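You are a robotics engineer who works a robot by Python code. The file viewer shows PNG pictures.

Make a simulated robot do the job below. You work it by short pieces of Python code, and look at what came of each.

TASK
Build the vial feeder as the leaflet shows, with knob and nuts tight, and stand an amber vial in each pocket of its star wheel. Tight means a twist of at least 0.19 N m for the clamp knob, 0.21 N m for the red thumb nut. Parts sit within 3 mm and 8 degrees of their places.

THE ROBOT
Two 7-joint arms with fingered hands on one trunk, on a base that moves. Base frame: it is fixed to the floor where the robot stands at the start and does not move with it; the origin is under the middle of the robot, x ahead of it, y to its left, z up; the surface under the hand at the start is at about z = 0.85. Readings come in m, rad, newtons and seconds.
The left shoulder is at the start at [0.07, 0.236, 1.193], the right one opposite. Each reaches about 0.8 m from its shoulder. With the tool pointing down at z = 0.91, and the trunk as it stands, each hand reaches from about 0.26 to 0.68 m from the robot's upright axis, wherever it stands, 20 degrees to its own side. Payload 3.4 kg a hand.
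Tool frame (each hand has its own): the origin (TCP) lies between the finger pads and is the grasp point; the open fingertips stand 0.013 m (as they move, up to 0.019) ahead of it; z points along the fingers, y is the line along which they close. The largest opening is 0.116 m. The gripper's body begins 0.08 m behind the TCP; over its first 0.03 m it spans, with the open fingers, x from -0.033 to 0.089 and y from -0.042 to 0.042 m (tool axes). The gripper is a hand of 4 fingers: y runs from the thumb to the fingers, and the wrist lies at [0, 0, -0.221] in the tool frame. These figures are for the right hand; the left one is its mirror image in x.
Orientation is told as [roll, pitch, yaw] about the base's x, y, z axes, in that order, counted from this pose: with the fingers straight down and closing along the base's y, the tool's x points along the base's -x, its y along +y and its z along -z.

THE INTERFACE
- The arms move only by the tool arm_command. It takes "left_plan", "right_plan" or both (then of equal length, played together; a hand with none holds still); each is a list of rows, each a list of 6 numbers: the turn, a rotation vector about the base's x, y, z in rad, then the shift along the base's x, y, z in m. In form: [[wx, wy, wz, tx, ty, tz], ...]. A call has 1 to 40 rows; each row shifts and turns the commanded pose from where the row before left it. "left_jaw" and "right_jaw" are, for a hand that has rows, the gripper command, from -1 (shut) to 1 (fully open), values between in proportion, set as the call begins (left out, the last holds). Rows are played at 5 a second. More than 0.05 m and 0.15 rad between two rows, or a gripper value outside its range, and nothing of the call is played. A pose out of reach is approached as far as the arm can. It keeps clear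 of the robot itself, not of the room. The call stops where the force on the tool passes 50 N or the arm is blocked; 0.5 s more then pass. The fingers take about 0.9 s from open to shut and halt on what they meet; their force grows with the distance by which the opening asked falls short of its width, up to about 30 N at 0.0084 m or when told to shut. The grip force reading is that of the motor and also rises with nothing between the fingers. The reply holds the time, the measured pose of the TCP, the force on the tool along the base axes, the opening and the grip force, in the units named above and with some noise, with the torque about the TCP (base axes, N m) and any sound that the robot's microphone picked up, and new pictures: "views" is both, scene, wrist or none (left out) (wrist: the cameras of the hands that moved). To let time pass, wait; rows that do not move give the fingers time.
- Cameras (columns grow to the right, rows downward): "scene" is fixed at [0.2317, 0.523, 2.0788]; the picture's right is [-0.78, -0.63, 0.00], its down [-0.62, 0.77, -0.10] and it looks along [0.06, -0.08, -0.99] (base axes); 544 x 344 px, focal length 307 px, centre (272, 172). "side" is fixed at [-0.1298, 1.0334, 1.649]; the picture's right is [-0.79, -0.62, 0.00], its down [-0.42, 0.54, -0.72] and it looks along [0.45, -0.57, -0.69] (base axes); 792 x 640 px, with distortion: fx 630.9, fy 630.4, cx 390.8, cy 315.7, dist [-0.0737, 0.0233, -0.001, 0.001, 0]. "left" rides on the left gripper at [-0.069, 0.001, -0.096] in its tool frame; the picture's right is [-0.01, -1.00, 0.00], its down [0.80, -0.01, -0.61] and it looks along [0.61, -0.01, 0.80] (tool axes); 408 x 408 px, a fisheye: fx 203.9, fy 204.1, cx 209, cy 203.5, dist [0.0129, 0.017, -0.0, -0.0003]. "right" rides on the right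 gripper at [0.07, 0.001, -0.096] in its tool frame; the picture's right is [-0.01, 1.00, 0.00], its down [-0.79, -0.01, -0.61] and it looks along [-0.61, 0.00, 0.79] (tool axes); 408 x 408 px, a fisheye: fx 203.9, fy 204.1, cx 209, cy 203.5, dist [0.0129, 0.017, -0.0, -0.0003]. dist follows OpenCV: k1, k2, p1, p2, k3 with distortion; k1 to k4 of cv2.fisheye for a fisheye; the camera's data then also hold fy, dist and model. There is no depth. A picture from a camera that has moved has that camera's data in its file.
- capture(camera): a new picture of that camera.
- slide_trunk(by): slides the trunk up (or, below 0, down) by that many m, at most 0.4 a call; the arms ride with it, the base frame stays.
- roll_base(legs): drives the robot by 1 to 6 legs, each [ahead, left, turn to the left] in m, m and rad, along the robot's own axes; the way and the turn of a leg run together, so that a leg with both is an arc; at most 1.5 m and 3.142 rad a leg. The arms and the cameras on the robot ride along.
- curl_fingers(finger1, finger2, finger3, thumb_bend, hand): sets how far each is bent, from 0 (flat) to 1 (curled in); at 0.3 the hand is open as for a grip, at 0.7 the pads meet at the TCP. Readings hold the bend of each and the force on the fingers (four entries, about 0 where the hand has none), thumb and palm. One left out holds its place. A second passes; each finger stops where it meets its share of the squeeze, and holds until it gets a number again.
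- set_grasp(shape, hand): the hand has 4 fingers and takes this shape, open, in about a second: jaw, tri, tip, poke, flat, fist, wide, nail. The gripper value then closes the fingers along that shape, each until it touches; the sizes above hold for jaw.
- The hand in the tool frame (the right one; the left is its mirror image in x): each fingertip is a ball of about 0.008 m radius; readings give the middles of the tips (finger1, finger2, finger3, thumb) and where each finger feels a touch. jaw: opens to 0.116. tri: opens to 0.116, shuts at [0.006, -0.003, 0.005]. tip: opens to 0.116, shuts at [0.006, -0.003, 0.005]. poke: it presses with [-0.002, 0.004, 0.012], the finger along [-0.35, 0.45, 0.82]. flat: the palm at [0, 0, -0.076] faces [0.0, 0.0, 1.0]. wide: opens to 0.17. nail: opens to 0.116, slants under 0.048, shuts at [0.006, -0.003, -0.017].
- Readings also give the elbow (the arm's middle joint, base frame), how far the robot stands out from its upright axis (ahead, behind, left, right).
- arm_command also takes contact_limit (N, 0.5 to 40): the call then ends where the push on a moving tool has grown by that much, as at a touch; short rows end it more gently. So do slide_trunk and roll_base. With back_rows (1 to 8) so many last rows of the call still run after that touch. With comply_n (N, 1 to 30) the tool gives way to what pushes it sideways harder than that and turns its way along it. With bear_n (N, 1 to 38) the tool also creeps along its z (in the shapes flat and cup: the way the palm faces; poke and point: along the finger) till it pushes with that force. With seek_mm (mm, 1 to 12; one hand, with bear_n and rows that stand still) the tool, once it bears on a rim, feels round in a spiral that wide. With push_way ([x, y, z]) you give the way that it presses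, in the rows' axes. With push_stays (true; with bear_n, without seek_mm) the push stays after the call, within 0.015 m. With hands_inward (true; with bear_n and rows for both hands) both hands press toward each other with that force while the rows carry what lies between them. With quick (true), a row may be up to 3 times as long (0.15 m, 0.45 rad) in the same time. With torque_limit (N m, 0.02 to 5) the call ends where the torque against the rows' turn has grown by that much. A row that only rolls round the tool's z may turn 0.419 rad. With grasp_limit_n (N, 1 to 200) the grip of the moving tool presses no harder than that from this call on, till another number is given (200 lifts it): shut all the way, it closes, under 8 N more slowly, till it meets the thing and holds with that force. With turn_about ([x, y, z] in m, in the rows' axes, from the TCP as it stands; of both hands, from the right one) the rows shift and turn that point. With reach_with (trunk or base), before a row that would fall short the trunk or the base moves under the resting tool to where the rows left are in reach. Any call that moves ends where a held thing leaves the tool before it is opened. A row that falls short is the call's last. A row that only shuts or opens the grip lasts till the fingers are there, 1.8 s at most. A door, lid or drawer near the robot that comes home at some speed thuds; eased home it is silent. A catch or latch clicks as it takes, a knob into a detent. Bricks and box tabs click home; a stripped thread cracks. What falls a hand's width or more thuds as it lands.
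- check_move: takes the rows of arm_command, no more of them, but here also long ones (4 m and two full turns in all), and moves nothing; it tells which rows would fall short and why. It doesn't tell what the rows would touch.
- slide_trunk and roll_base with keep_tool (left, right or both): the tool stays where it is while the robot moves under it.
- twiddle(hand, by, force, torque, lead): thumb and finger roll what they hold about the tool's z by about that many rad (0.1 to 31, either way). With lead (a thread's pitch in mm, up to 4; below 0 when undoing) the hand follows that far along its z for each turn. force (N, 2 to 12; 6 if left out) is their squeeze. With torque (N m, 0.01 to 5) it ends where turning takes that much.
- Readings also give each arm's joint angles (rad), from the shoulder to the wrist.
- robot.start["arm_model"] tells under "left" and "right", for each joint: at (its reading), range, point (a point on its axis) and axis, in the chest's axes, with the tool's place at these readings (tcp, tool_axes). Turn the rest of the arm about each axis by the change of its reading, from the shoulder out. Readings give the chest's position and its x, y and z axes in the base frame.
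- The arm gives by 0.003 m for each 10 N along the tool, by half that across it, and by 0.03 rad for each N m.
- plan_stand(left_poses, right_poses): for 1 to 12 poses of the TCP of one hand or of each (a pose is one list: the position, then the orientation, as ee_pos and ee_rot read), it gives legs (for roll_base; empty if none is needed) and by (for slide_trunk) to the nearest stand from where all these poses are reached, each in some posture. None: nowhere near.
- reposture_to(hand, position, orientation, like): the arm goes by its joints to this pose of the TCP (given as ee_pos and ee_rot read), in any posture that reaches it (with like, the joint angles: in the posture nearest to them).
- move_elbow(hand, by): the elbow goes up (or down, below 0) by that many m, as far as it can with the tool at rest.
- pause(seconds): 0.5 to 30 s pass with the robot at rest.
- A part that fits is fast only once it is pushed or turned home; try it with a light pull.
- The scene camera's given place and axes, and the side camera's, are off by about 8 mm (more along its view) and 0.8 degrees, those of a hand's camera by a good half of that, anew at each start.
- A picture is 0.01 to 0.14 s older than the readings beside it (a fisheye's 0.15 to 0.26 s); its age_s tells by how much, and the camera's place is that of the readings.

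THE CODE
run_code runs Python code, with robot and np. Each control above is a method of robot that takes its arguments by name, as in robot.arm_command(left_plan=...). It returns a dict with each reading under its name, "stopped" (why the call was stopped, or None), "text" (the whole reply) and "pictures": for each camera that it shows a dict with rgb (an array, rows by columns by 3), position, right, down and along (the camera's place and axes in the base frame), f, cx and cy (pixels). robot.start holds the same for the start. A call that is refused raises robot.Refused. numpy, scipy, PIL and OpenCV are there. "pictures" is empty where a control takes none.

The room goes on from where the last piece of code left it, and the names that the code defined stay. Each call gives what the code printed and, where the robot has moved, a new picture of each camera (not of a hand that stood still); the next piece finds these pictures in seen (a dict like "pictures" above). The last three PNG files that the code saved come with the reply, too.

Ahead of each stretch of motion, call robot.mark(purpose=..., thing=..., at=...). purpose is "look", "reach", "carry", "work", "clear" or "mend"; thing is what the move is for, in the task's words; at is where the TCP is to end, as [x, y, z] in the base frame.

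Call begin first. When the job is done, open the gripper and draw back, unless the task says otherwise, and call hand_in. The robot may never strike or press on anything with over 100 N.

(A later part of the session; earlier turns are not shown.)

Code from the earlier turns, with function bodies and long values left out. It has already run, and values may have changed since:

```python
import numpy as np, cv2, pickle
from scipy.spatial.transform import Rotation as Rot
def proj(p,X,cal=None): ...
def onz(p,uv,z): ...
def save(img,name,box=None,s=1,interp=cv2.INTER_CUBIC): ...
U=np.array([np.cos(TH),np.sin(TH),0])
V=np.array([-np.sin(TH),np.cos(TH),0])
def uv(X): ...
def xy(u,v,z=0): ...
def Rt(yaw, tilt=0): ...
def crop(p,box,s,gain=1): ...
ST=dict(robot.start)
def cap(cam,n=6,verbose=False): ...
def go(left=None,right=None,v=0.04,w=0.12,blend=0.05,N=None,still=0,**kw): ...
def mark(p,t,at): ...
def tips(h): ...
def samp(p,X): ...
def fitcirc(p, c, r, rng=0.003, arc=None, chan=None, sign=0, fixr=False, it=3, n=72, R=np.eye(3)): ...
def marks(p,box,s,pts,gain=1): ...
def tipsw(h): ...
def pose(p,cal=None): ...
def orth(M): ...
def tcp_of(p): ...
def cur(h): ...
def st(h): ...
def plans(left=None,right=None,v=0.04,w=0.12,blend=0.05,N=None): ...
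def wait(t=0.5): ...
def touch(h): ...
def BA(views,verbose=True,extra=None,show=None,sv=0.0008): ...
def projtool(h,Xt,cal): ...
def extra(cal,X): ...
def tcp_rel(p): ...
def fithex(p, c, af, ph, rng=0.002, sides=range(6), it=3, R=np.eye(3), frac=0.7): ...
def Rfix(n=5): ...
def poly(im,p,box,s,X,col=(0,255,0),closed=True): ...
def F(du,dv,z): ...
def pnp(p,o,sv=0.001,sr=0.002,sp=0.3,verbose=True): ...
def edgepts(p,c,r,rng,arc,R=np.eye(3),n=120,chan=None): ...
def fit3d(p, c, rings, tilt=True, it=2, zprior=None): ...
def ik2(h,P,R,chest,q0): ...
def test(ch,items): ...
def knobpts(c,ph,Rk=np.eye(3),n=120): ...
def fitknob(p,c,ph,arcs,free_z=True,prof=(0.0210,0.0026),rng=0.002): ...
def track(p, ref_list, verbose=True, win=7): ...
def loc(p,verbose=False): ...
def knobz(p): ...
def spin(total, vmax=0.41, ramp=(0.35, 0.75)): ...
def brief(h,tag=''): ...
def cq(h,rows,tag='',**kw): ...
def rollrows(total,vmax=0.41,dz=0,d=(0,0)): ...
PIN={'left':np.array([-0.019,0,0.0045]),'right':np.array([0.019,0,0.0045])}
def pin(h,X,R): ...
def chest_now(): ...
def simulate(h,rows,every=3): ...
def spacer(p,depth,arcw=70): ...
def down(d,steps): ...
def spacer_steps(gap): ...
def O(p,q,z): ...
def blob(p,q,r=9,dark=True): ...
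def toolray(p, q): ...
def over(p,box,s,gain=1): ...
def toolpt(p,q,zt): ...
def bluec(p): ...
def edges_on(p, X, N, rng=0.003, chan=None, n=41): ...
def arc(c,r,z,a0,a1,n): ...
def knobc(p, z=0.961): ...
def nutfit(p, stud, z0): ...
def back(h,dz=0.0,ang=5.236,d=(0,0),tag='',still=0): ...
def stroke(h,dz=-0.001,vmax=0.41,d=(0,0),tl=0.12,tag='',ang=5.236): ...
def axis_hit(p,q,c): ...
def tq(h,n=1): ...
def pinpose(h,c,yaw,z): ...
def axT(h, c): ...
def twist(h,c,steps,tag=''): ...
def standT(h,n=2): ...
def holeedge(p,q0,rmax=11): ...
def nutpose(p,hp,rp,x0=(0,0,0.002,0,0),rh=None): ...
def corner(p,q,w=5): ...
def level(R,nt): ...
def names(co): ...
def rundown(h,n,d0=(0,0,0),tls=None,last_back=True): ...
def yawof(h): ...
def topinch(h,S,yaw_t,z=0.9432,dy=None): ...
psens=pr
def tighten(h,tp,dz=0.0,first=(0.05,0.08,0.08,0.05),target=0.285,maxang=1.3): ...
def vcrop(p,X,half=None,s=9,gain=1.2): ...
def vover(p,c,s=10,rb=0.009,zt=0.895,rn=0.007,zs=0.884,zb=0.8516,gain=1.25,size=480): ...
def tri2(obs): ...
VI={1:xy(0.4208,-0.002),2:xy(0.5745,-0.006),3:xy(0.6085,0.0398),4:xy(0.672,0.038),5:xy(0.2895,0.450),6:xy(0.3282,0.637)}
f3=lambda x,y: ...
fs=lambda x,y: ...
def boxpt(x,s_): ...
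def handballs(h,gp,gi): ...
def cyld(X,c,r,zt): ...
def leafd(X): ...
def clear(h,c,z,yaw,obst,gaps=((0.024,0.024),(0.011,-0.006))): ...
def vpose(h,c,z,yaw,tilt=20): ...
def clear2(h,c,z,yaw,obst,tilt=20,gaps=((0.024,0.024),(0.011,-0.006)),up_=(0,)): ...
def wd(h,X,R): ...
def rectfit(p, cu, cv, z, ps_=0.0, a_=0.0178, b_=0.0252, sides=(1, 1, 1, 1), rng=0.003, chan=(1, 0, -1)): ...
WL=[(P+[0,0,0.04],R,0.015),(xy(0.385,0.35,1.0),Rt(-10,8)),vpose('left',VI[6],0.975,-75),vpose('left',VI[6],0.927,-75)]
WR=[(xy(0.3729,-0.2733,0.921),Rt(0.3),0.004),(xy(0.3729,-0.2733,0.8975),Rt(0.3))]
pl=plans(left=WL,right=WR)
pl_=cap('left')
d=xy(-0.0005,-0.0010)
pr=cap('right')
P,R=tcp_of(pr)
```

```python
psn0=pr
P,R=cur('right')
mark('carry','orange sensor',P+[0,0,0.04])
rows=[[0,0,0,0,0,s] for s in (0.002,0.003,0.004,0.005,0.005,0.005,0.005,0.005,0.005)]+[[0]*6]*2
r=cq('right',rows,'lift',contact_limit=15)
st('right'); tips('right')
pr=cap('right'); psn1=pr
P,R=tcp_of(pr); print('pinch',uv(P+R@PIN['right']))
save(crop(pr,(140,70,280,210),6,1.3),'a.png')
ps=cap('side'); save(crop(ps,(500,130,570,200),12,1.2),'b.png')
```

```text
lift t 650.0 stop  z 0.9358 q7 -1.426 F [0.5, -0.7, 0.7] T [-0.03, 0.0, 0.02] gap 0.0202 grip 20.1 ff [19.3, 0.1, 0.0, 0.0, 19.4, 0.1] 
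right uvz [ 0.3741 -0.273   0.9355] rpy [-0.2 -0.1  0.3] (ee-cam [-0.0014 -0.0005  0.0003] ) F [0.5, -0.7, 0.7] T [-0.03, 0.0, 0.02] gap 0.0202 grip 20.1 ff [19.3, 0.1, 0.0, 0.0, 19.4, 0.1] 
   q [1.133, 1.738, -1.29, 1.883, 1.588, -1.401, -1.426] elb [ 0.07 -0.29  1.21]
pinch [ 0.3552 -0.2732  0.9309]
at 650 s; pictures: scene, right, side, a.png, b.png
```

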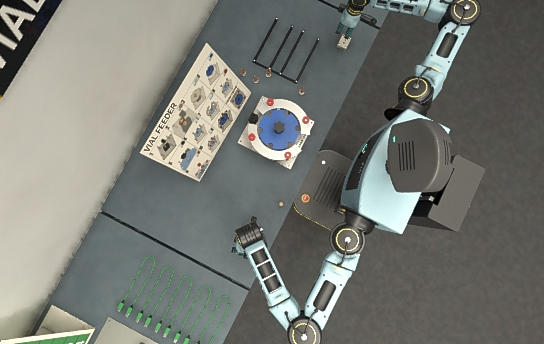

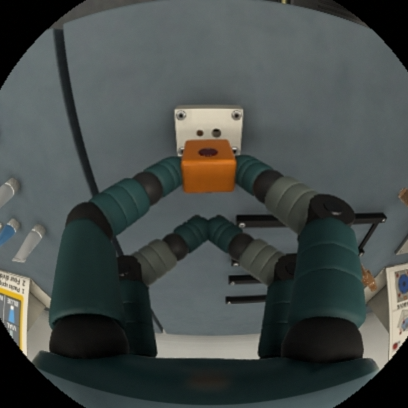

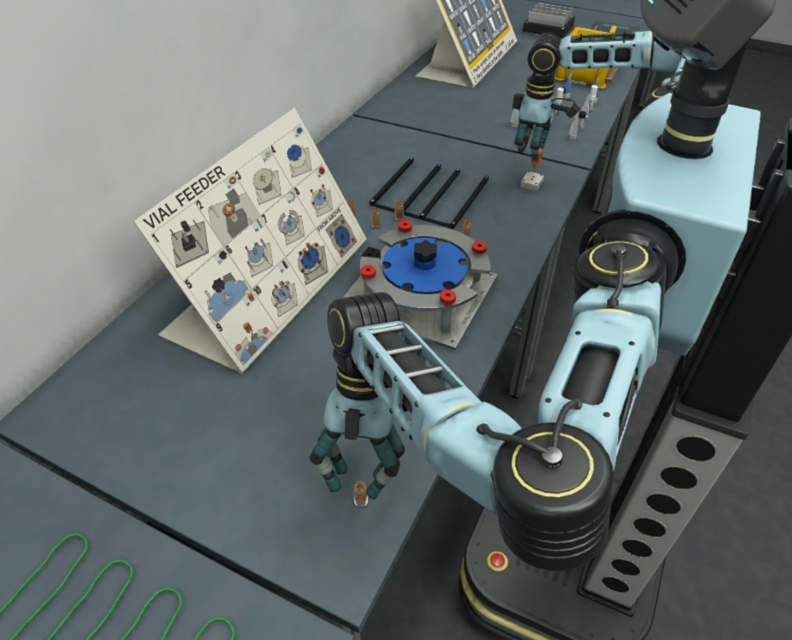

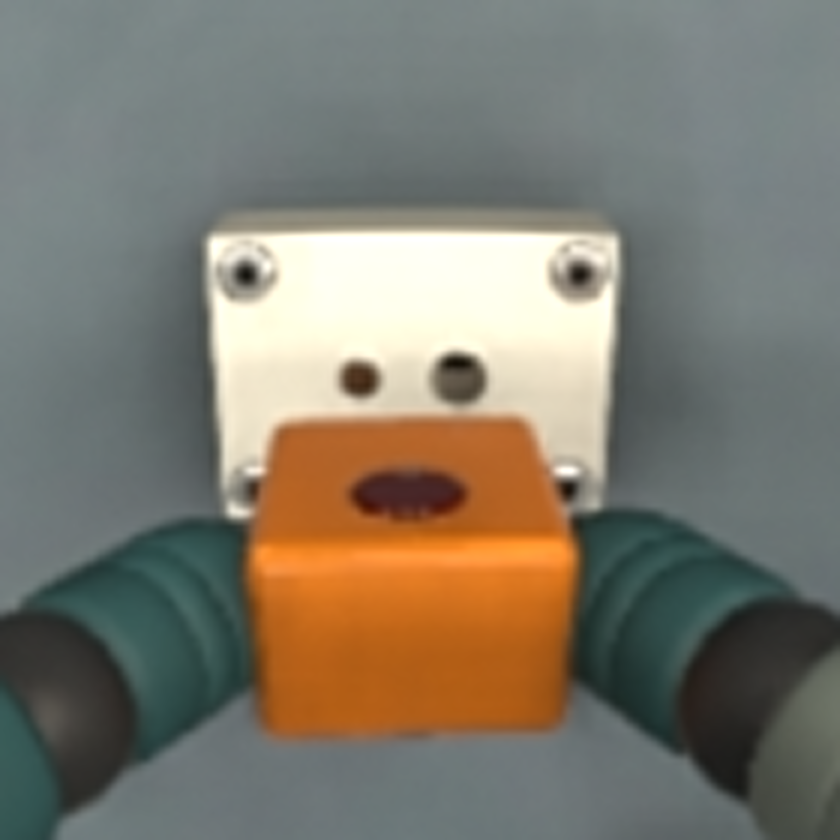

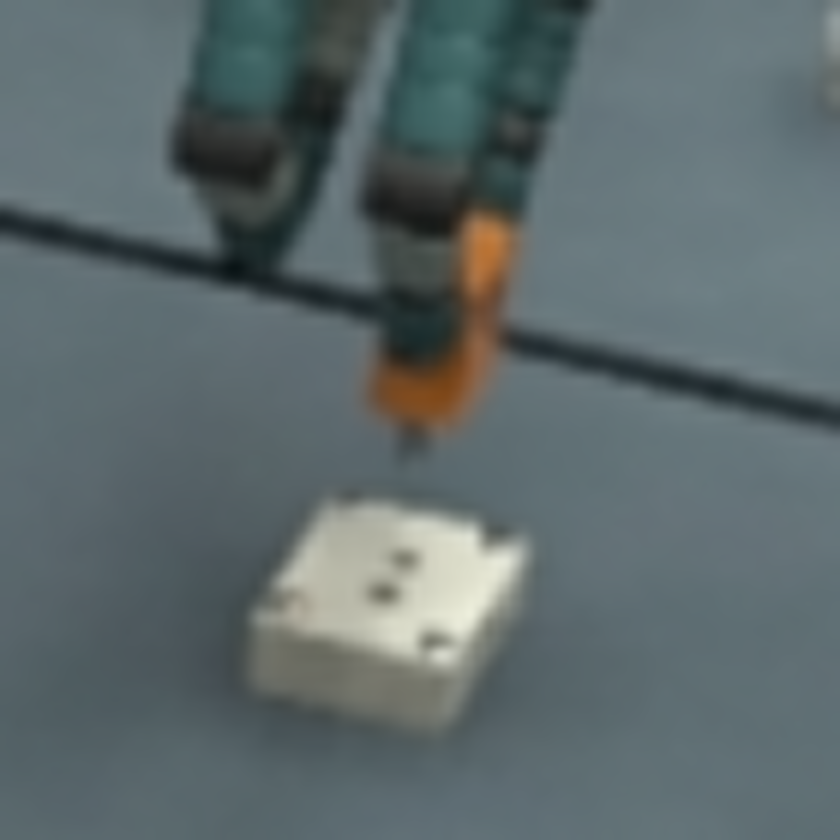

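```python
p=psn1
qa=np.array([140+358/6-0.5,70+379/6-0.5]); qb=np.array([140+459/6-0.5,70+378/6-0.5])
P,R=tcp_of(p)
Ha=onz(p,qa,0.8685); Hb=onz(p,qb,0.8685)
Ha=np.ravel(Ha);Hb=np.ravel(Hb)
print(uv(Ha),uv(Hb),'rel TCP',uv(Ha-P),uv(Hb-P))
SENS_REF=dict(qa=qa,qb=qb,P=P,R=R,Ha=Ha,Hb=Hb)
WR=[(xy(0.40,-0.20,0.985),Rt(0)),(xy(0.535,0.10,1.01),Rt(0)),(xy(0.5579,0.197,0.981),Rt(0))]
pl=plans(right=WR); print(len(pl['right_plan']),robot.check_move(**pl)['text'])
rows=np.array(pl['right_plan']); X=P+np.cumsum(rows[:,3:],0); print(np.array([uv(x) for x in X]).round(3))
# earlier view of the post
for nm in ('p7b','prB','pv6b'):
    q=globals()[nm]; print(nm,q['cam'],uv(q['position']).round(3))
```

```text
[ 0.3559 -0.2802  0.8685] [ 0.3558 -0.2671  0.8685] rel TCP [-0.0182 -0.0072 -0.067 ] [-0.0183  0.006  -0.067 ]
16 every row is in reach
right fingertips at the last pose, as now bent (base frame): [[0.482, 0.321, 0.976], [0.522, 0.315, 0.981], [0.524, 0.305, 0.98], [0.49, 0.286, 0.976]]
[[ 0.377 -0.266  0.941]
 [ 0.385 -0.243  0.956]
 [ 0.396 -0.213  0.973]
 [ 0.409 -0.18   0.985]
 [ 0.424 -0.146  0.989]
 [ 0.44  -0.112  0.992]
 [ 0.455 -0.078  0.995]
 [ 0.47  -0.044  0.998]
 [ 0.485 -0.01   1.001]
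 [ 0.501  0.024  1.004]
 [ 0.516  0.057  1.006]
 [ 0.53   0.092  1.006]
 [ 0.541  0.127  1.001]
 [ 0.55   0.162  0.991]
 [ 0.556  0.188  0.984]
 [ 0.558  0.197  0.981]]
p7b right [0.356 0.098 1.052]
prB right [0.454 0.126 1.038]
pv6b left [0.303 0.629 0.961]
at 650 s; pictures: scene, side
```

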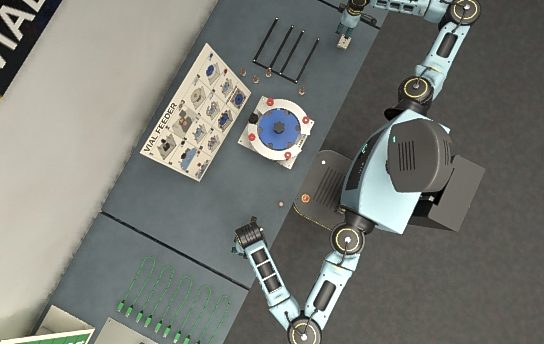

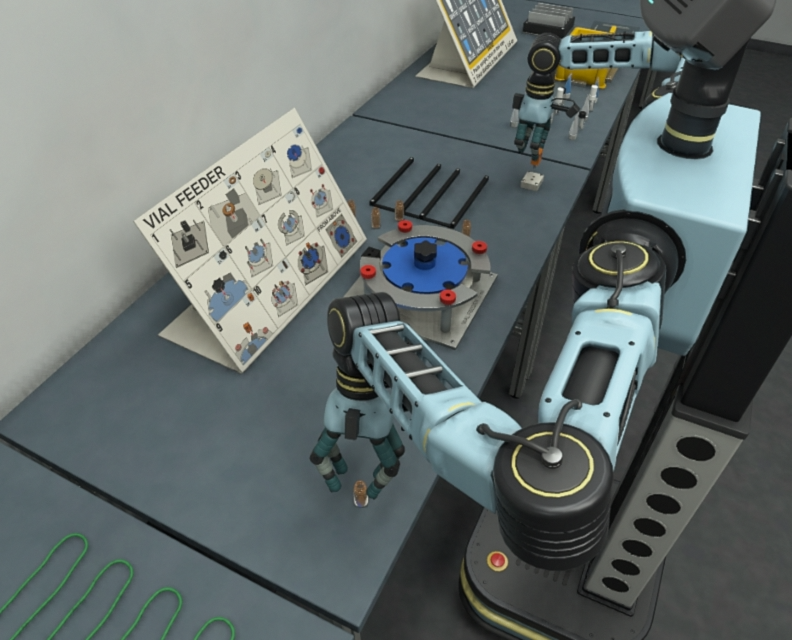

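```python
WR[-1]=(xy(0.5572,0.1976,0.981),Rt(0))
mark('carry','orange sensor',WR[-1][0])
r=go(right=WR,still=2)
st('right'); tips('right')
pr=cap('right'); psn2=pr
save(crop(pr,(140,70,280,210),6,2.0),'a.png')
ps=cap('side'); save(crop(ps,(340,180,440,280),8,1.3),'b.png')
```

```text
t 654.8 stopped: None
right uvz [0.5572 0.1964 0.9785] rpy [ 0.1  0.2 -0.1] (ee-cam [0.0012 0.0015 0.0006] ) F [-0.1, 0.3, -0.6] T [0.01, -0.01, 0.0] gap 0.0204 grip 19.8 ff [19.4, 0.0, 0.0, 0.1, 19.4, 0.0] 
   q [1.438, 0.166, -1.314, 1.157, 1.356, -1.724, -0.614] elb [ 0.36 -0.03  1.16]
right uvz [0.5572 0.1964 0.9785] rpy [ 0.1  0.2 -0.1] (ee-cam [0.0012 0.0015 0.0006] ) F [-0.1, 0.3, -0.6] T [0.01, -0.01, 0.0] gap 0.0204 grip 19.8 ff [19.4, 0.0, 0.0, 0.1, 19.4, 0.0] 
   q [1.438, 0.166, -1.314, 1.157, 1.356, -1.724, -0.614] elb [ 0.36 -0.03  1.16]
at 655 s; pictures: scene, right, side, a.png, b.png
```

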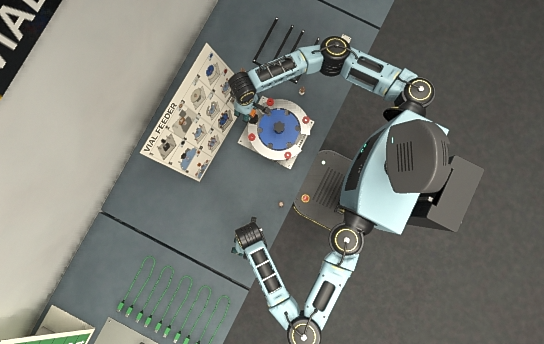

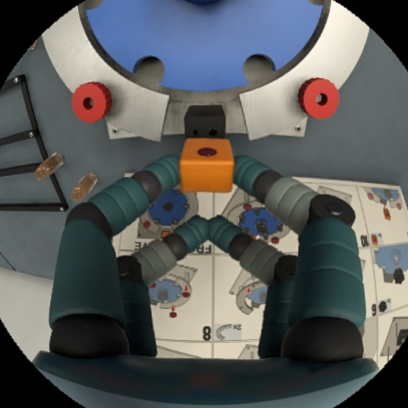

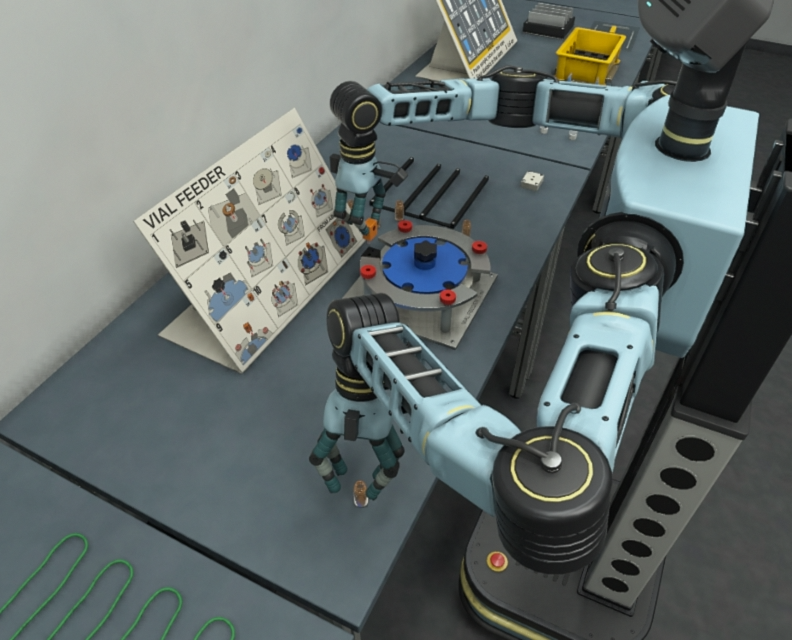

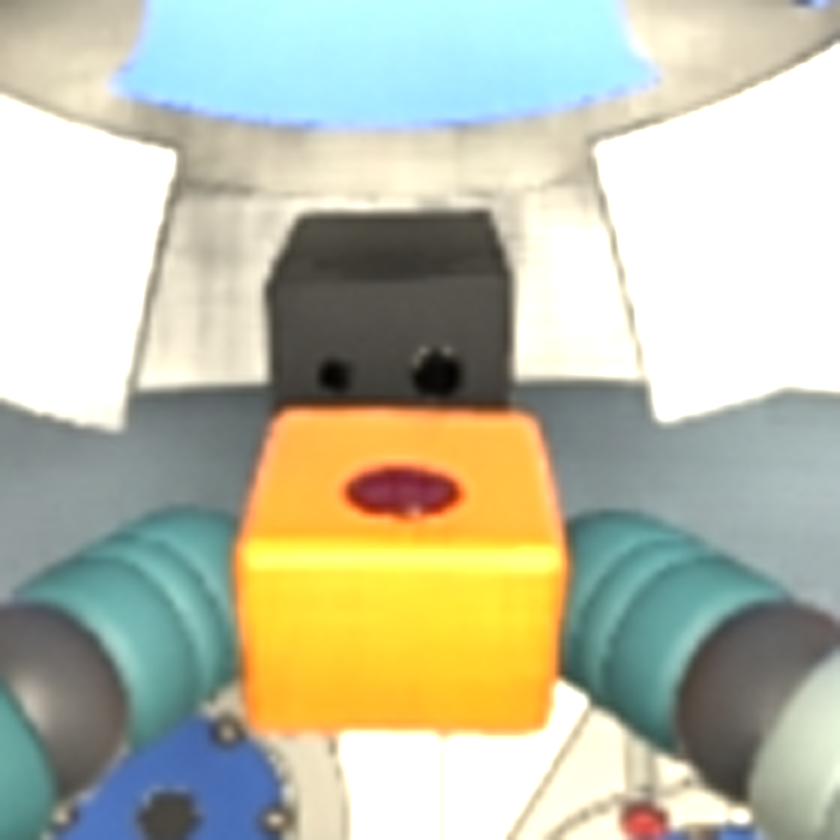

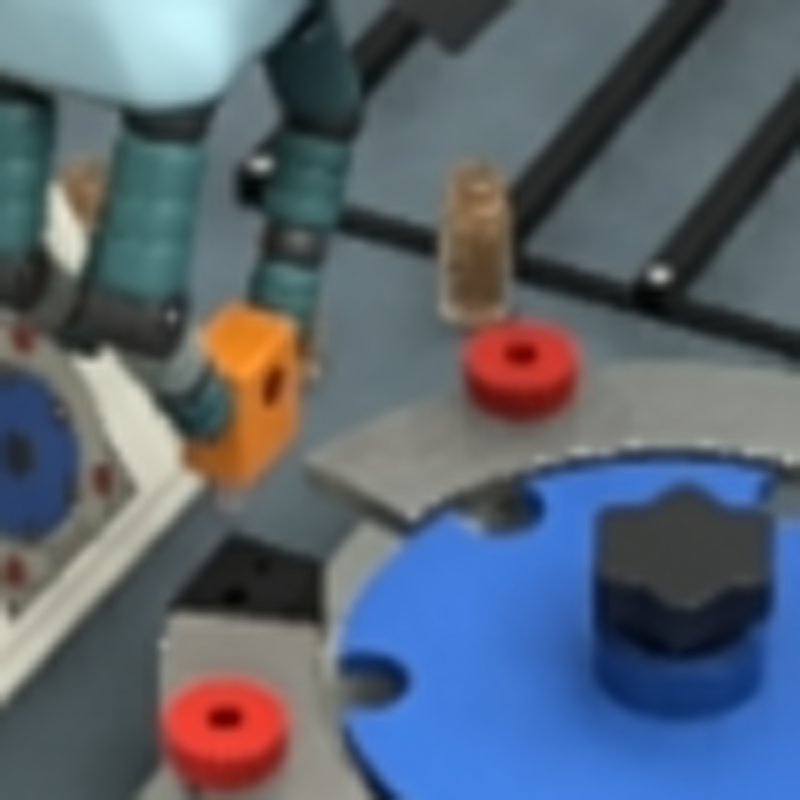

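```python
from scipy.optimize import least_squares
from scipy.ndimage import map_coordinates, gaussian_filter
def avgcap(cam,n=4):
    ps=[cap(cam) for _ in range(n)]; p=dict(ps[0]); p['rgb']=np.mean([q['rgb'].astype(float) for q in ps],0).round().astype(np.uint8); return p
def silh(p,box=(170,128,245,200)):
    im=p['rgb'].astype(float); ch=im[...,0]-im[...,2]
    sub=cv2.resize(ch[box[1]:box[3],box[0]:box[2]],None,fx=8,fy=8,interpolation=cv2.INTER_CUBIC)
    m=(sub>60).astype(np.uint8); cs,_=cv2.findContours(m,cv2.RETR_EXTERNAL,cv2.CHAIN_APPROX_NONE); c=max(cs,key=cv2.contourArea)[:,0,:].astype(float)
    return (c+0.5)/8-0.5+box[:2]
pA=avgcap('right')
for nm,p in (('grip',psn0),('lift',psn1),('now',pA)):
    c=silh(p)
    out=[]
    for y in (143,148,153,160,170,180,188):
        s=c[np.abs(c[:,1]-y)<0.3]; 
        if len(s): out.append((y,round(s[:,0].min(),2),round(s[:,0].max(),2),round((s[:,0].min()+s[:,0].max())/2,2)))
    print(nm,out)
    out=[]
    for x in (192,207,222):
        s=c[np.abs(c[:,0]-x)<1]; out.append((x,round(s[s[:,1]<165,1].mean(),2),round(s[s[:,1]>165,1].mean(),2)))
    print('   ',out)
def darkc(p,q,r=5):
    g=p['rgb'].astype(float).mean(2); x,y=int(round(q[0])),int(round(q[1])); s=g[y-r:y+r+1,x-r:x+r+1]; bg=np.median(np.r_[s[0],s[:,0],s[:,-1]])
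    w=np.clip(bg-s-0.25*(bg-s.min()),0,None); Y,X=np.mgrid[y-r:y+r+1,x-r:x+r+1]; return np.array([(w*X).sum(),(w*Y).sum()])/w.sum()
qa2=darkc(pA,(195.3,132),4); qb2=darkc(pA,(212.3,131.7),5); print(qa2,qb2)
P,R=tcp_of(pA)
for z in (0.9137,0.912):
    Ha2=np.ravel(onz(pA,qa2,z)); Hb2=np.ravel(onz(pA,qb2,z)); print(uv(Ha2),uv(Hb2),'rel TCP',uv(Ha2-P),uv(Hb2-P),np.linalg.norm(Ha2-Hb2))
print(np.linalg.norm(SENS_REF['Ha']-SENS_REF['Hb']))
print('tool frame ref', SENS_REF['R'].T@(SENS_REF['Ha']-SENS_REF['P']),SENS_REF['R'].T@(SENS_REF['Hb']-SENS_REF['P']))
Ha2=np.ravel(onz(pA,qa2,0.9137)); Hb2=np.ravel(onz(pA,qb2,0.9137))
print('tool frame now', R.T@(Ha2-P),R.T@(Hb2-P))
save(np.hstack([crop(psn1,(170,100,245,200),7,1.0),crop(pA,(170,100,245,200),7,1.3)]),'a.png')
```

```text
grip [(143, np.float64(185.56), np.float64(229.94), np.float64(207.75)), (148, np.float64(184.69), np.float64(231.81), np.float64(208.25)), (153, np.float64(183.81), np.float64(233.69), np.float64(208.75)), (160, np.float64(182.19), np.float64(236.31), np.float64(209.25)), (170, np.float64(182.44), np.float64(235.94), np.float64(209.19)), (180, np.float64(183.81), np.float64(234.94), np.float64(209.38)), (188, np.float64(184.19), np.float64(234.19), np.float64(209.19))]
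    [(192, np.float64(139.19), np.float64(191.93)), (207, np.float64(139.06), np.float64(191.19)), (222, np.float64(139.07), np.float64(190.94))]
lift [(143, np.float64(184.81), np.float64(229.19), np.float64(207.0)), (148, np.float64(183.94), np.float64(231.06), np.float64(207.5)), (153, np.float64(182.69), np.float64(232.94), np.float64(207.81)), (160, np.float64(181.19), np.float64(235.56), np.float64(208.38)), (170, np.float64(181.44), np.float64(235.06), np.float64(208.25)), (180, np.float64(182.81), np.float64(233.69), np.float64(208.25)), (188, np.float64(183.31), np.float64(233.06), np.float64(208.19))]
    [(192, np.float64(139.44), np.float64(192.06)), (207, np.float64(139.04), np.float64(191.47)), (222, np.float64(138.94), np.float64(191.06))]
now [(143, np.float64(184.56), np.float64(229.69), np.float64(207.12)), (148, np.float64(182.94), np.float64(230.81), np.float64(206.88)), (153, np.float64(181.44), np.float64(231.94), np.float64(206.69)), (160, np.float64(179.19), np.float64(233.69), np.float64(206.44)), (170, np.float64(179.06), np.float64(233.44), np.float64(206.25)), (180, np.float64(180.06), np.float64(232.31), np.float64(206.19)), (188, np.float64(180.44), np.float64(231.94), np.float64(206.19))]
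    [(192, np.float64(137.7), np.float64(191.94)), (207, np.float64(137.83), np.float64(191.94)), (222, np.float64(138.19), np.float64(192.41))]
[195.2656 132.5762] [212.531  132.4651]
[0.5377 0.1869 0.9137] [0.5378 0.2002 0.9137] rel TCP [-0.0194 -0.0095 -0.0648] [-0.0193  0.0038 -0.0648] 0.013295299032634947
[0.5382 0.1868 0.912 ] [0.5384 0.2002 0.912 ] rel TCP [-0.0189 -0.0096 -0.0665] [-0.0188  0.0038 -0.0665] 0.013442881471402612
0.01313738506337221
tool frame ref [ 0.0184 -0.0068  0.067 ] [0.0185 0.0064 0.0669]
tool frame now [ 0.0192 -0.0097  0.0648] [0.0191 0.0036 0.0649]
at 655 s; pictures: a.png
```

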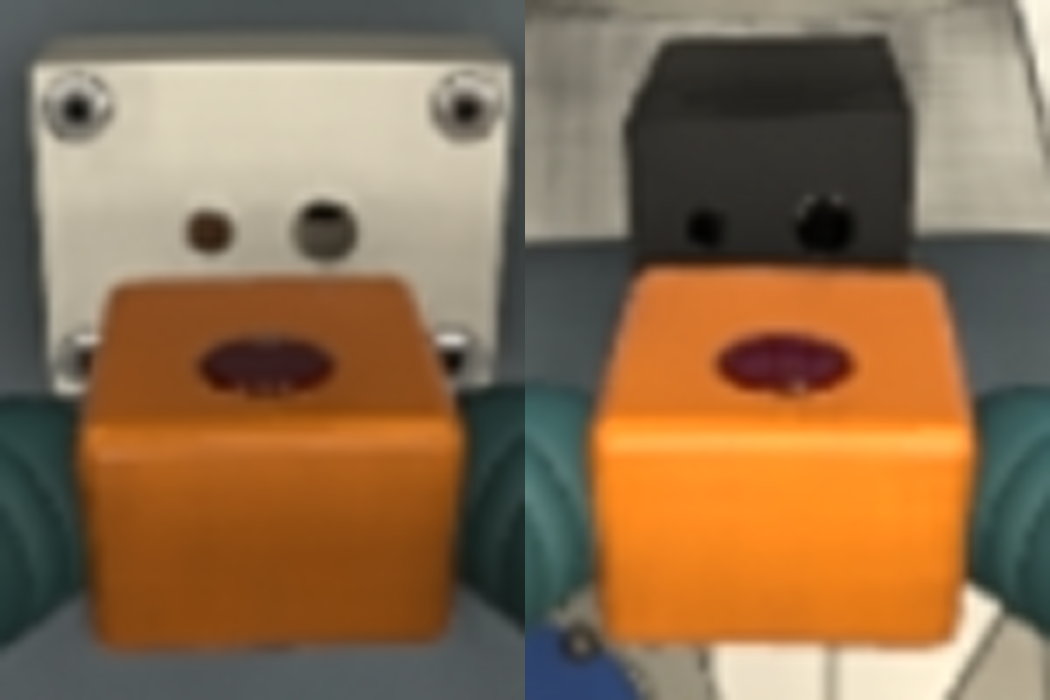

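```python
def sens_fit(p,x0=None,verbose=True,A_=0.0178,B_=0.0252,H_=0.0306):
    P,R=tcp_of(p)
    # params: offset of top centre in table frame rel. TCP (u,v), rotvec(u,v,z); z of top fixed by width fit
    def frame(x):
        Rm=Rot.from_rotvec(x[3]*U+x[4]*V+np.array([0,0,x[5]])).as_matrix()@np.c_[U,V,[0,0,1]]
        return P+xy(x[0],x[1],x[2]),Rm
    a,b,h=A_/2,B_/2,H_
    E=[((-a,-b,-h),(-a,b,-h),(-1,0,0),0.25),((a,-b,0),(a,b,0),(1,0,0),0.25),((-a,-b,-h),(-a,-b,0),(0,-1,0),0.12),((-a,b,-h),(-a,b,0),(0,1,0),0.12),((-a,-b,0),(a,-b,0),(0,-1,0),0.15),((-a,b,0),(a,b,0),(0,1,0),0.15)]
    x=np.array([-0.019,0,0.0034,0,0,0.]) if x0 is None else x0.copy()
    im=p['rgb'].astype(float); ch=gaussian_filter(im[...,0]-im[...,2],0.5)
    for it in range(3):
        T,Rm=frame(x); obs=[]
        for k,(e0,e1,n,m) in enumerate(E):
            for t in np.linspace(m,1-m,9):
                L=np.array(e0)*(1-t)+np.array(e1)*t; X=T+Rm@L
                q=proj(p,X)[0]; tt=proj(p,X+Rm@(np.array(e1)-e0)*0.02)[0]-q; nn=np.array([-tt[1],tt[0]]); nn/=np.linalg.norm(nn)
                if (proj(p,X+Rm@np.array(n)*0.001)[0]-q)@nn<0: nn=-nn
                s=np.linspace(-4,4,81); v=map_coordinates(ch,[q[1]+s*nn[1],q[0]+s*nn[0]],order=3); g=-np.gradient(v); w=np.clip(g-0.5*g.max(),0,None); obs.append((L,q+nn*(w*s).sum()/w.sum(),nn))
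        def res(x):
            T,Rm=frame(x); return np.array([(proj(p,T+Rm@L)[0]-q)@nn for L,q,nn in obs])
        o=least_squares(res,x,x_scale=[1e-3]*3+[0.03]*3); x=o.x
    T,Rm=frame(x); tip=T+Rm@[0,0,-h-0.012]; bot=T+Rm@[0,0,-h]
    if verbose: print('top',(x[:3]*1e3).round(2),'rot(u,v,z) deg',np.degrees(x[3:]).round(2),'bottom',(uv(bot-P)*1e3).round(2),'tip',(uv(tip-P)*1e3).round(2),'rms',o.fun.std().round(2))
    return x,bot,tip
for nm,p in (('grip',psn0),('lift',psn1),('now',pA),('now1',psn2)):
    print(nm,end=' '); sens_fit(p)
try:
    print('free',end=' '); sens_fit(psens,np.array([-0.0236,0.0075,-0.033,0,0,0]))
except Exception as e: print(e)
print(uv(tcp_of(psens)[0]))
```

```text
grip top [-18.34   0.99   2.29] rot(u,v,z) deg [-2.28 -1.66 -0.1 ] bottom [-17.46  -0.22 -28.27] tip [-17.11  -0.7  -40.26] rms 0.28
lift top [-18.37   0.48   2.45] rot(u,v,z) deg [-2.13 -1.97  0.3 ] bottom [-17.31  -0.66 -28.11] tip [-16.9   -1.11 -40.09] rms 0.3
now top [-18.51  -0.45   2.59] rot(u,v,z) deg [ 0.52 -0.22 -1.66] bottom [-18.39  -0.17 -28.01] tip [-18.34  -0.06 -40.01] rms 0.28
now1 top [-18.51  -0.45   2.57] rot(u,v,z) deg [ 0.52 -0.23 -1.67] bottom [-18.38  -0.17 -28.03] tip [-18.33  -0.07 -40.03] rms 0.28
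free top [-22.77   6.89 -35.81] rot(u,v,z) deg [-0.09 -0.96 -0.25] bottom [-22.25   6.84 -66.4 ] tip [-22.05   6.82 -78.4 ] rms 0.38
[ 0.379  -0.2791  0.9316]
at 655 s; pictures: none, as the robot has not moved
```

```python
P,R=cur('right')
d=xy(-0.0003,-0.00275)
mark('carry','orange sensor',P+d+[0,0,-0.019])
piv=R@PIN['right']
rows=[[0,0,np.radians(0.7),d[0]/2,d[1]/2,-0.008],[0,0,np.radians(0.6),d[0]/2,d[1]/2,-0.007],[0,0,0,0,0,-0.004],[0]*6,[0]*6]
r=cq('right',rows,'lower',turn_about=[float(piv[0]),float(piv[1]),0.0])
st('right')
pB=avgcap('right',3); x,bot,tip=sens_fit(pB)
def postedges(p,c=(0.5379,0.1936),z=0.9137,hw=0.0152,hu=0.012):
    # near top edge's side corners and the side edges of the post's top/front
    P,R=tcp_of(p); im=p['rgb'].astype(float); g=gaussian_filter(im.mean(2),0.5); out=[]
    return g
save(np.hstack([crop(pA,(170,95,245,195),7,2.0),crop(pB,(170,95,245,195),7,2.0)]),'a.png')
ps=avgcap('side',3); save(crop(ps,(345,205,405,265),14,1.6),'b.png')
```

```text
lower t 655.9 stop  z 0.9609 q7 -0.632 F [-0.6, -0.2, -0.2] T [-0.02, 0.04, 0.02] gap 0.0204 grip 20.4 ff [19.5, 0.0, 0.0, 0.0, 19.6, 0.0] 
right uvz [0.5559 0.1948 0.9611] rpy [0.1 0.2 0.9] (ee-cam [ 0.0002 -0.0001 -0.0002] ) F [-0.6, -0.2, -0.2] T [-0.02, 0.04, 0.02] gap 0.0204 grip 20.4 ff [19.5, 0.0, 0.0, 0.0, 19.6, 0.0] 
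   q [1.405, 0.178, -1.328, 1.173, 1.339, -1.698, -0.632] elb [ 0.35 -0.04  1.15]
top [-18.49  -0.85   2.58] rot(u,v,z) deg [ 0.97 -0.06 -0.53] bottom [-18.46  -0.34 -28.01] tip [-18.45  -0.14 -40.01] rms 0.28
at 656 s; pictures: scene, right, side, a.png, b.png
```

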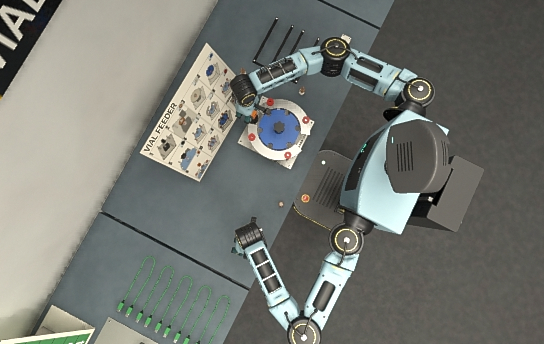

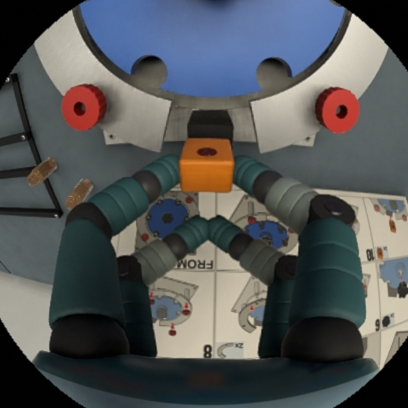

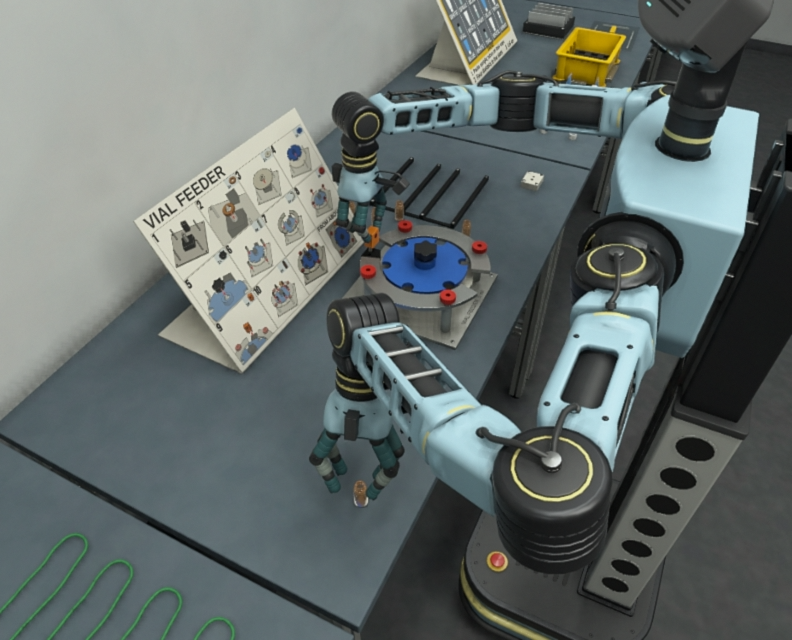

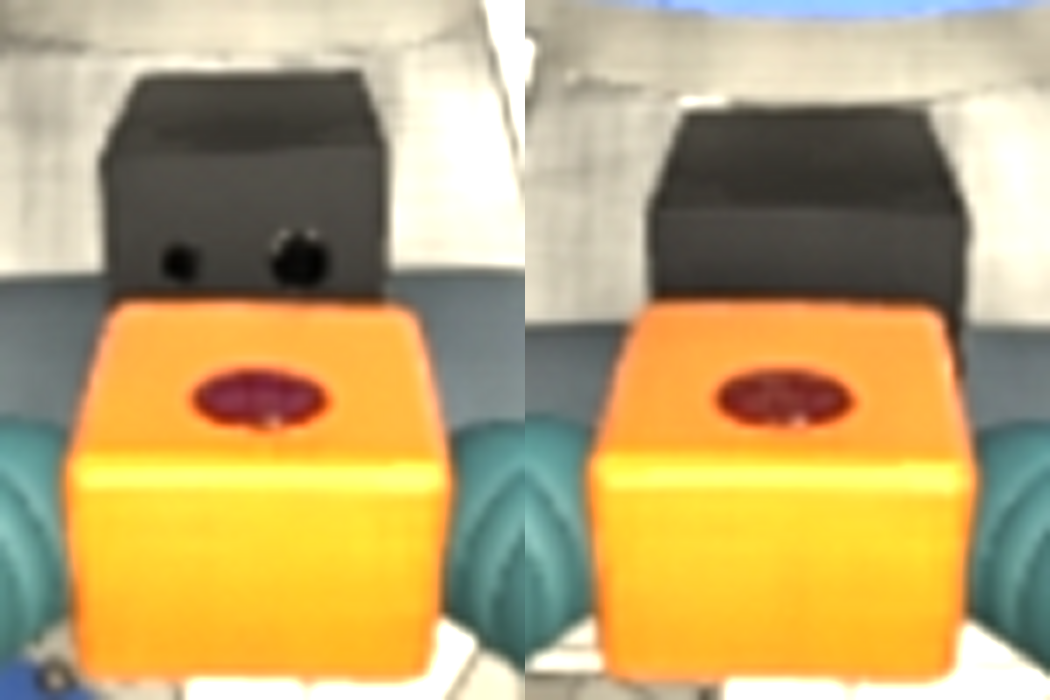

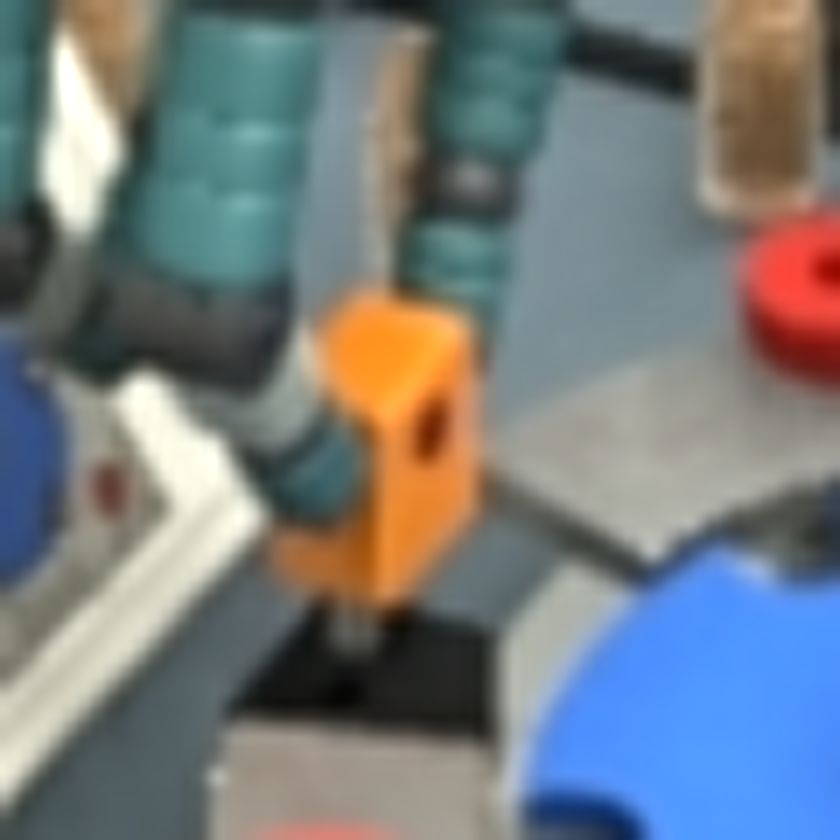

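```python
def edgept(g,q,nn,rng=3,sign=1):
    s=np.linspace(-rng,rng,61); v=map_coordinates(g,[q[1]+s*nn[1],q[0]+s*nn[0]],order=3); d=sign*np.gradient(v); w=np.clip(d-0.5*d.max(),0,None); return np.array(q)+np.array(nn)*(w*s).sum()/w.sum()
def post_meas(p,xl,xr,ys,yf,z=0.9137):
    P,R=tcp_of(p); g=gaussian_filter(p['rgb'].astype(float).mean(2),0.4)
    L=[uv(np.ravel(onz(p,edgept(g,(xl,y),(-1,0)),z))-P) for y in ys]; Rr=[uv(np.ravel(onz(p,edgept(g,(xr,y),(1,0)),z))-P) for y in ys]
    g2=gaussian_filter(p['rgb'].astype(float).mean(2),0.7)
    F=[uv(np.ravel(onz(p,edgept(g2,(x,yf),(0,1)),z))-P) for x in np.linspace(xl+6,xr-6,9)]
    L=np.array(L);Rr=np.array(Rr);F=np.array(F)
    print('vL',L[:,1].mean().round(5),'vR',Rr[:,1].mean().round(5),'mid',((L[:,1].mean()+Rr[:,1].mean())/2).round(5),'w',(Rr[:,1].mean()-L[:,1].mean()).round(5),'front u',np.median(F[:,0]).round(5),F[:,0].std().round(5))
    return (L[:,1].mean()+Rr[:,1].mean())/2,np.median(F[:,0])
mA=post_meas(pA,184.5,225,[120,122,124,126,128,130],116.5)
mB=post_meas(pB,187.5,232.7,[127,128.5,130,131.5,133,135],124.3)
hole_mid=uv((Ha2+Hb2)/2-tcp_of(pA)[0]); print(hole_mid, 'now', hole_mid[0]+mB[1]-mA[1], hole_mid[1]+mB[0]-mA[0])
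# nuts as extra reference
for p,qs in ((pA,[(90,103),(320,99)]),(pB,[(81,108),(341,110)])):
    P,R=tcp_of(p); o=[uv(np.ravel(onz(p,darkc(p,q,7),0.9415))-P) for q in qs]; print(np.round(o,4),np.mean(o,0).round(4))
```

```text
vL -0.01783 vR 0.01348 mid -0.00217 w 0.03131 front u -0.03239 0.00028
vL -0.01451 vR 0.01697 mid 0.00123 w 0.03147 front u -0.03069 0.00022
[-0.0194 -0.0028 -0.0648] now -0.017679278371564897 0.0005556252246989041
[[-0.0551 -0.0781 -0.037 ]
 [-0.0549  0.0745 -0.037 ]] [-0.055  -0.0018 -0.037 ]
[[-0.0534 -0.0746 -0.0196]
 [-0.0529  0.078  -0.0196]] [-0.0532  0.0017 -0.0196]
at 656 s; pictures: none, as the robot has not moved
```

```python
P,R=cur('right'); d=xy(0.0011,0.0007)
mark('work','orange sensor',P+d+[0,0,-0.020])
r=cq('right',down(d,[0.002,0.002]+[0.0012]*15),'insert',contact_limit=4)
st('right'); tips('right')
pC=avgcap('right',3); x,bot,tip=sens_fit(pC)
save(crop(pC,(160,95,255,195),8,1.8),'a.png')
ps=avgcap('side',3); save(crop(ps,(345,205,405,265),14,1.6),'b.png')
```

```text
insert t 658.3 stop stopped in row 9 (right hand): the force on the tool changed by as muc z 0.9523 q7 -0.641 F [0.0, 1.1, 1.0] T [0.01, -0.01, -0.02] gap 0.0205 grip 19.8 ff [20.1, 0.0, 0.1, 0.0, 19.6, 0.0] 
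   {'stopped in row 9 (right hand)': "the force on the tool changed by as much as was asked; the commanded pose now lies on the row's line, as far along as the tool got"}
right uvz [0.5575 0.1964 0.9513] rpy [-0.   0.3  0.9] (ee-cam [ 0.0003 -0.0004  0.001 ] ) F [0.0, 1.1, 1.0] T [0.01, -0.01, -0.02] gap 0.0205 grip 19.8 ff [20.1, 0.0, 0.1, 0.0, 19.6, 0.0] 
   q [1.391, 0.173, -1.333, 1.159, 1.328, -1.682, -0.641] elb [ 0.35 -0.04  1.15]
top [-18.2   -0.72   3.23] rot(u,v,z) deg [0.89 0.32 0.99] bottom [-18.38  -0.25 -27.37] tip [-18.45  -0.06 -39.37] rms 0.24
at 658 s; pictures: scene, right, side, a.png, b.png
```

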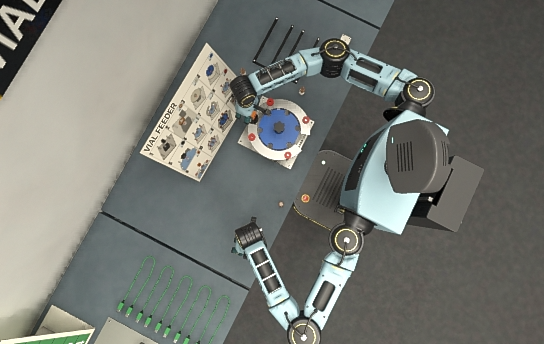

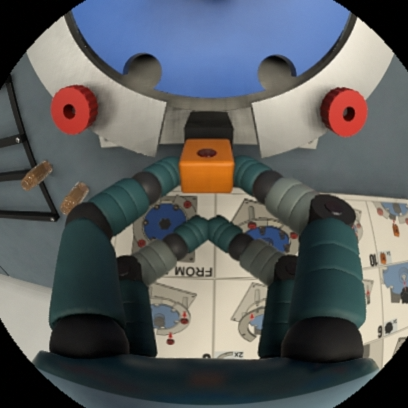

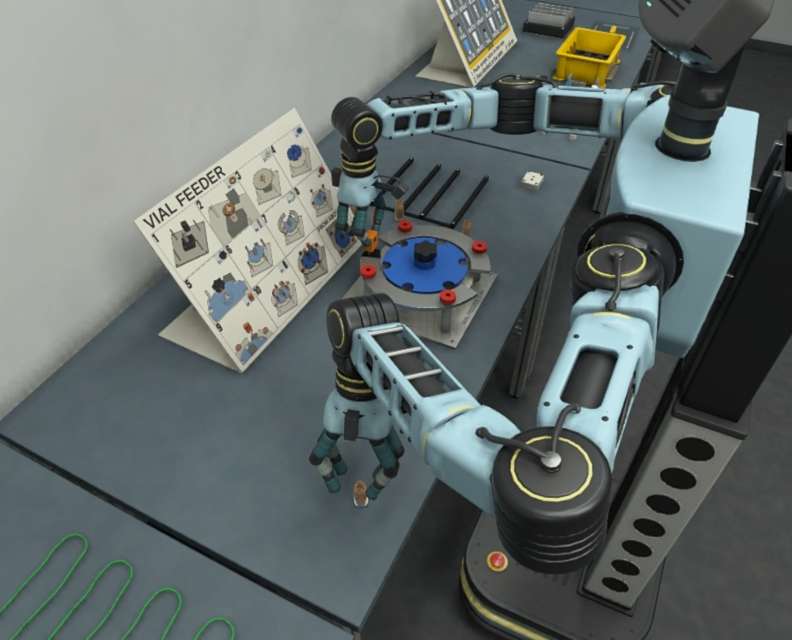

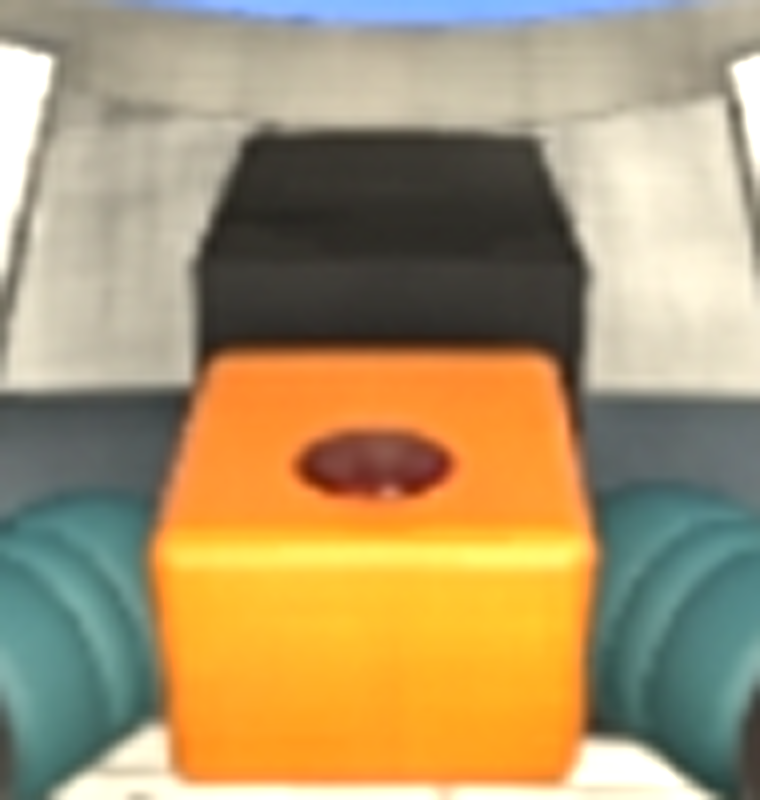

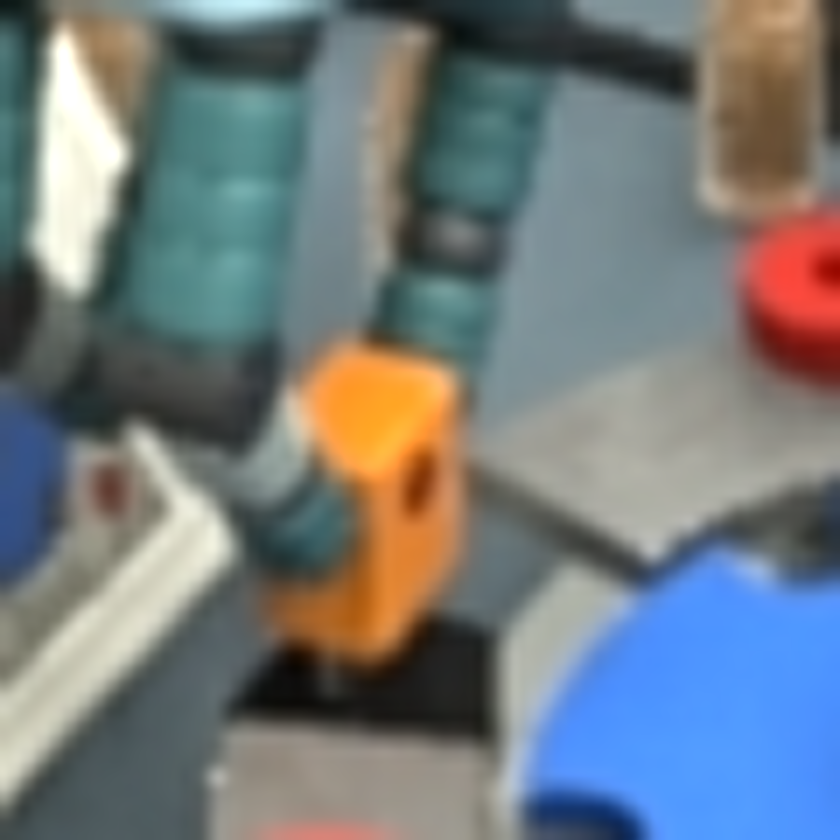

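```python
mC=post_meas(pC,184.5,233,[130,131.5,133,134.5,136],127.3)
print('holes rel TCP', hole_mid[0]+mC[1]-mA[1], hole_mid[1]+mC[0]-mA[0])
for p,qs in ((pC,[(69,111),(349,112)]),):
    P,R=tcp_of(p); o=[uv(np.ravel(onz(p,darkc(p,q,8),0.9415))-P) for q in qs]; print(np.round(o,4),np.mean(o,0).round(4))
ps2=avgcap('side',8)
save(crop(ps2,(357,240,381,264),36,3.0),'b.png')
print(uv(np.array(ST['right_ft_force'])))
```

```text
vL -0.01542 vR 0.01564 mid 0.00011 w 0.03106 front u -0.03156 0.00014
holes rel TCP -0.018551064138460478 -0.0005645177780380373
[[-0.0543 -0.0751 -0.0098]
 [-0.0539  0.0758 -0.0098]] [-0.0541  0.0004 -0.0098]
[0.2249 1.0768 1.    ]
at 658 s; pictures: b.png
```

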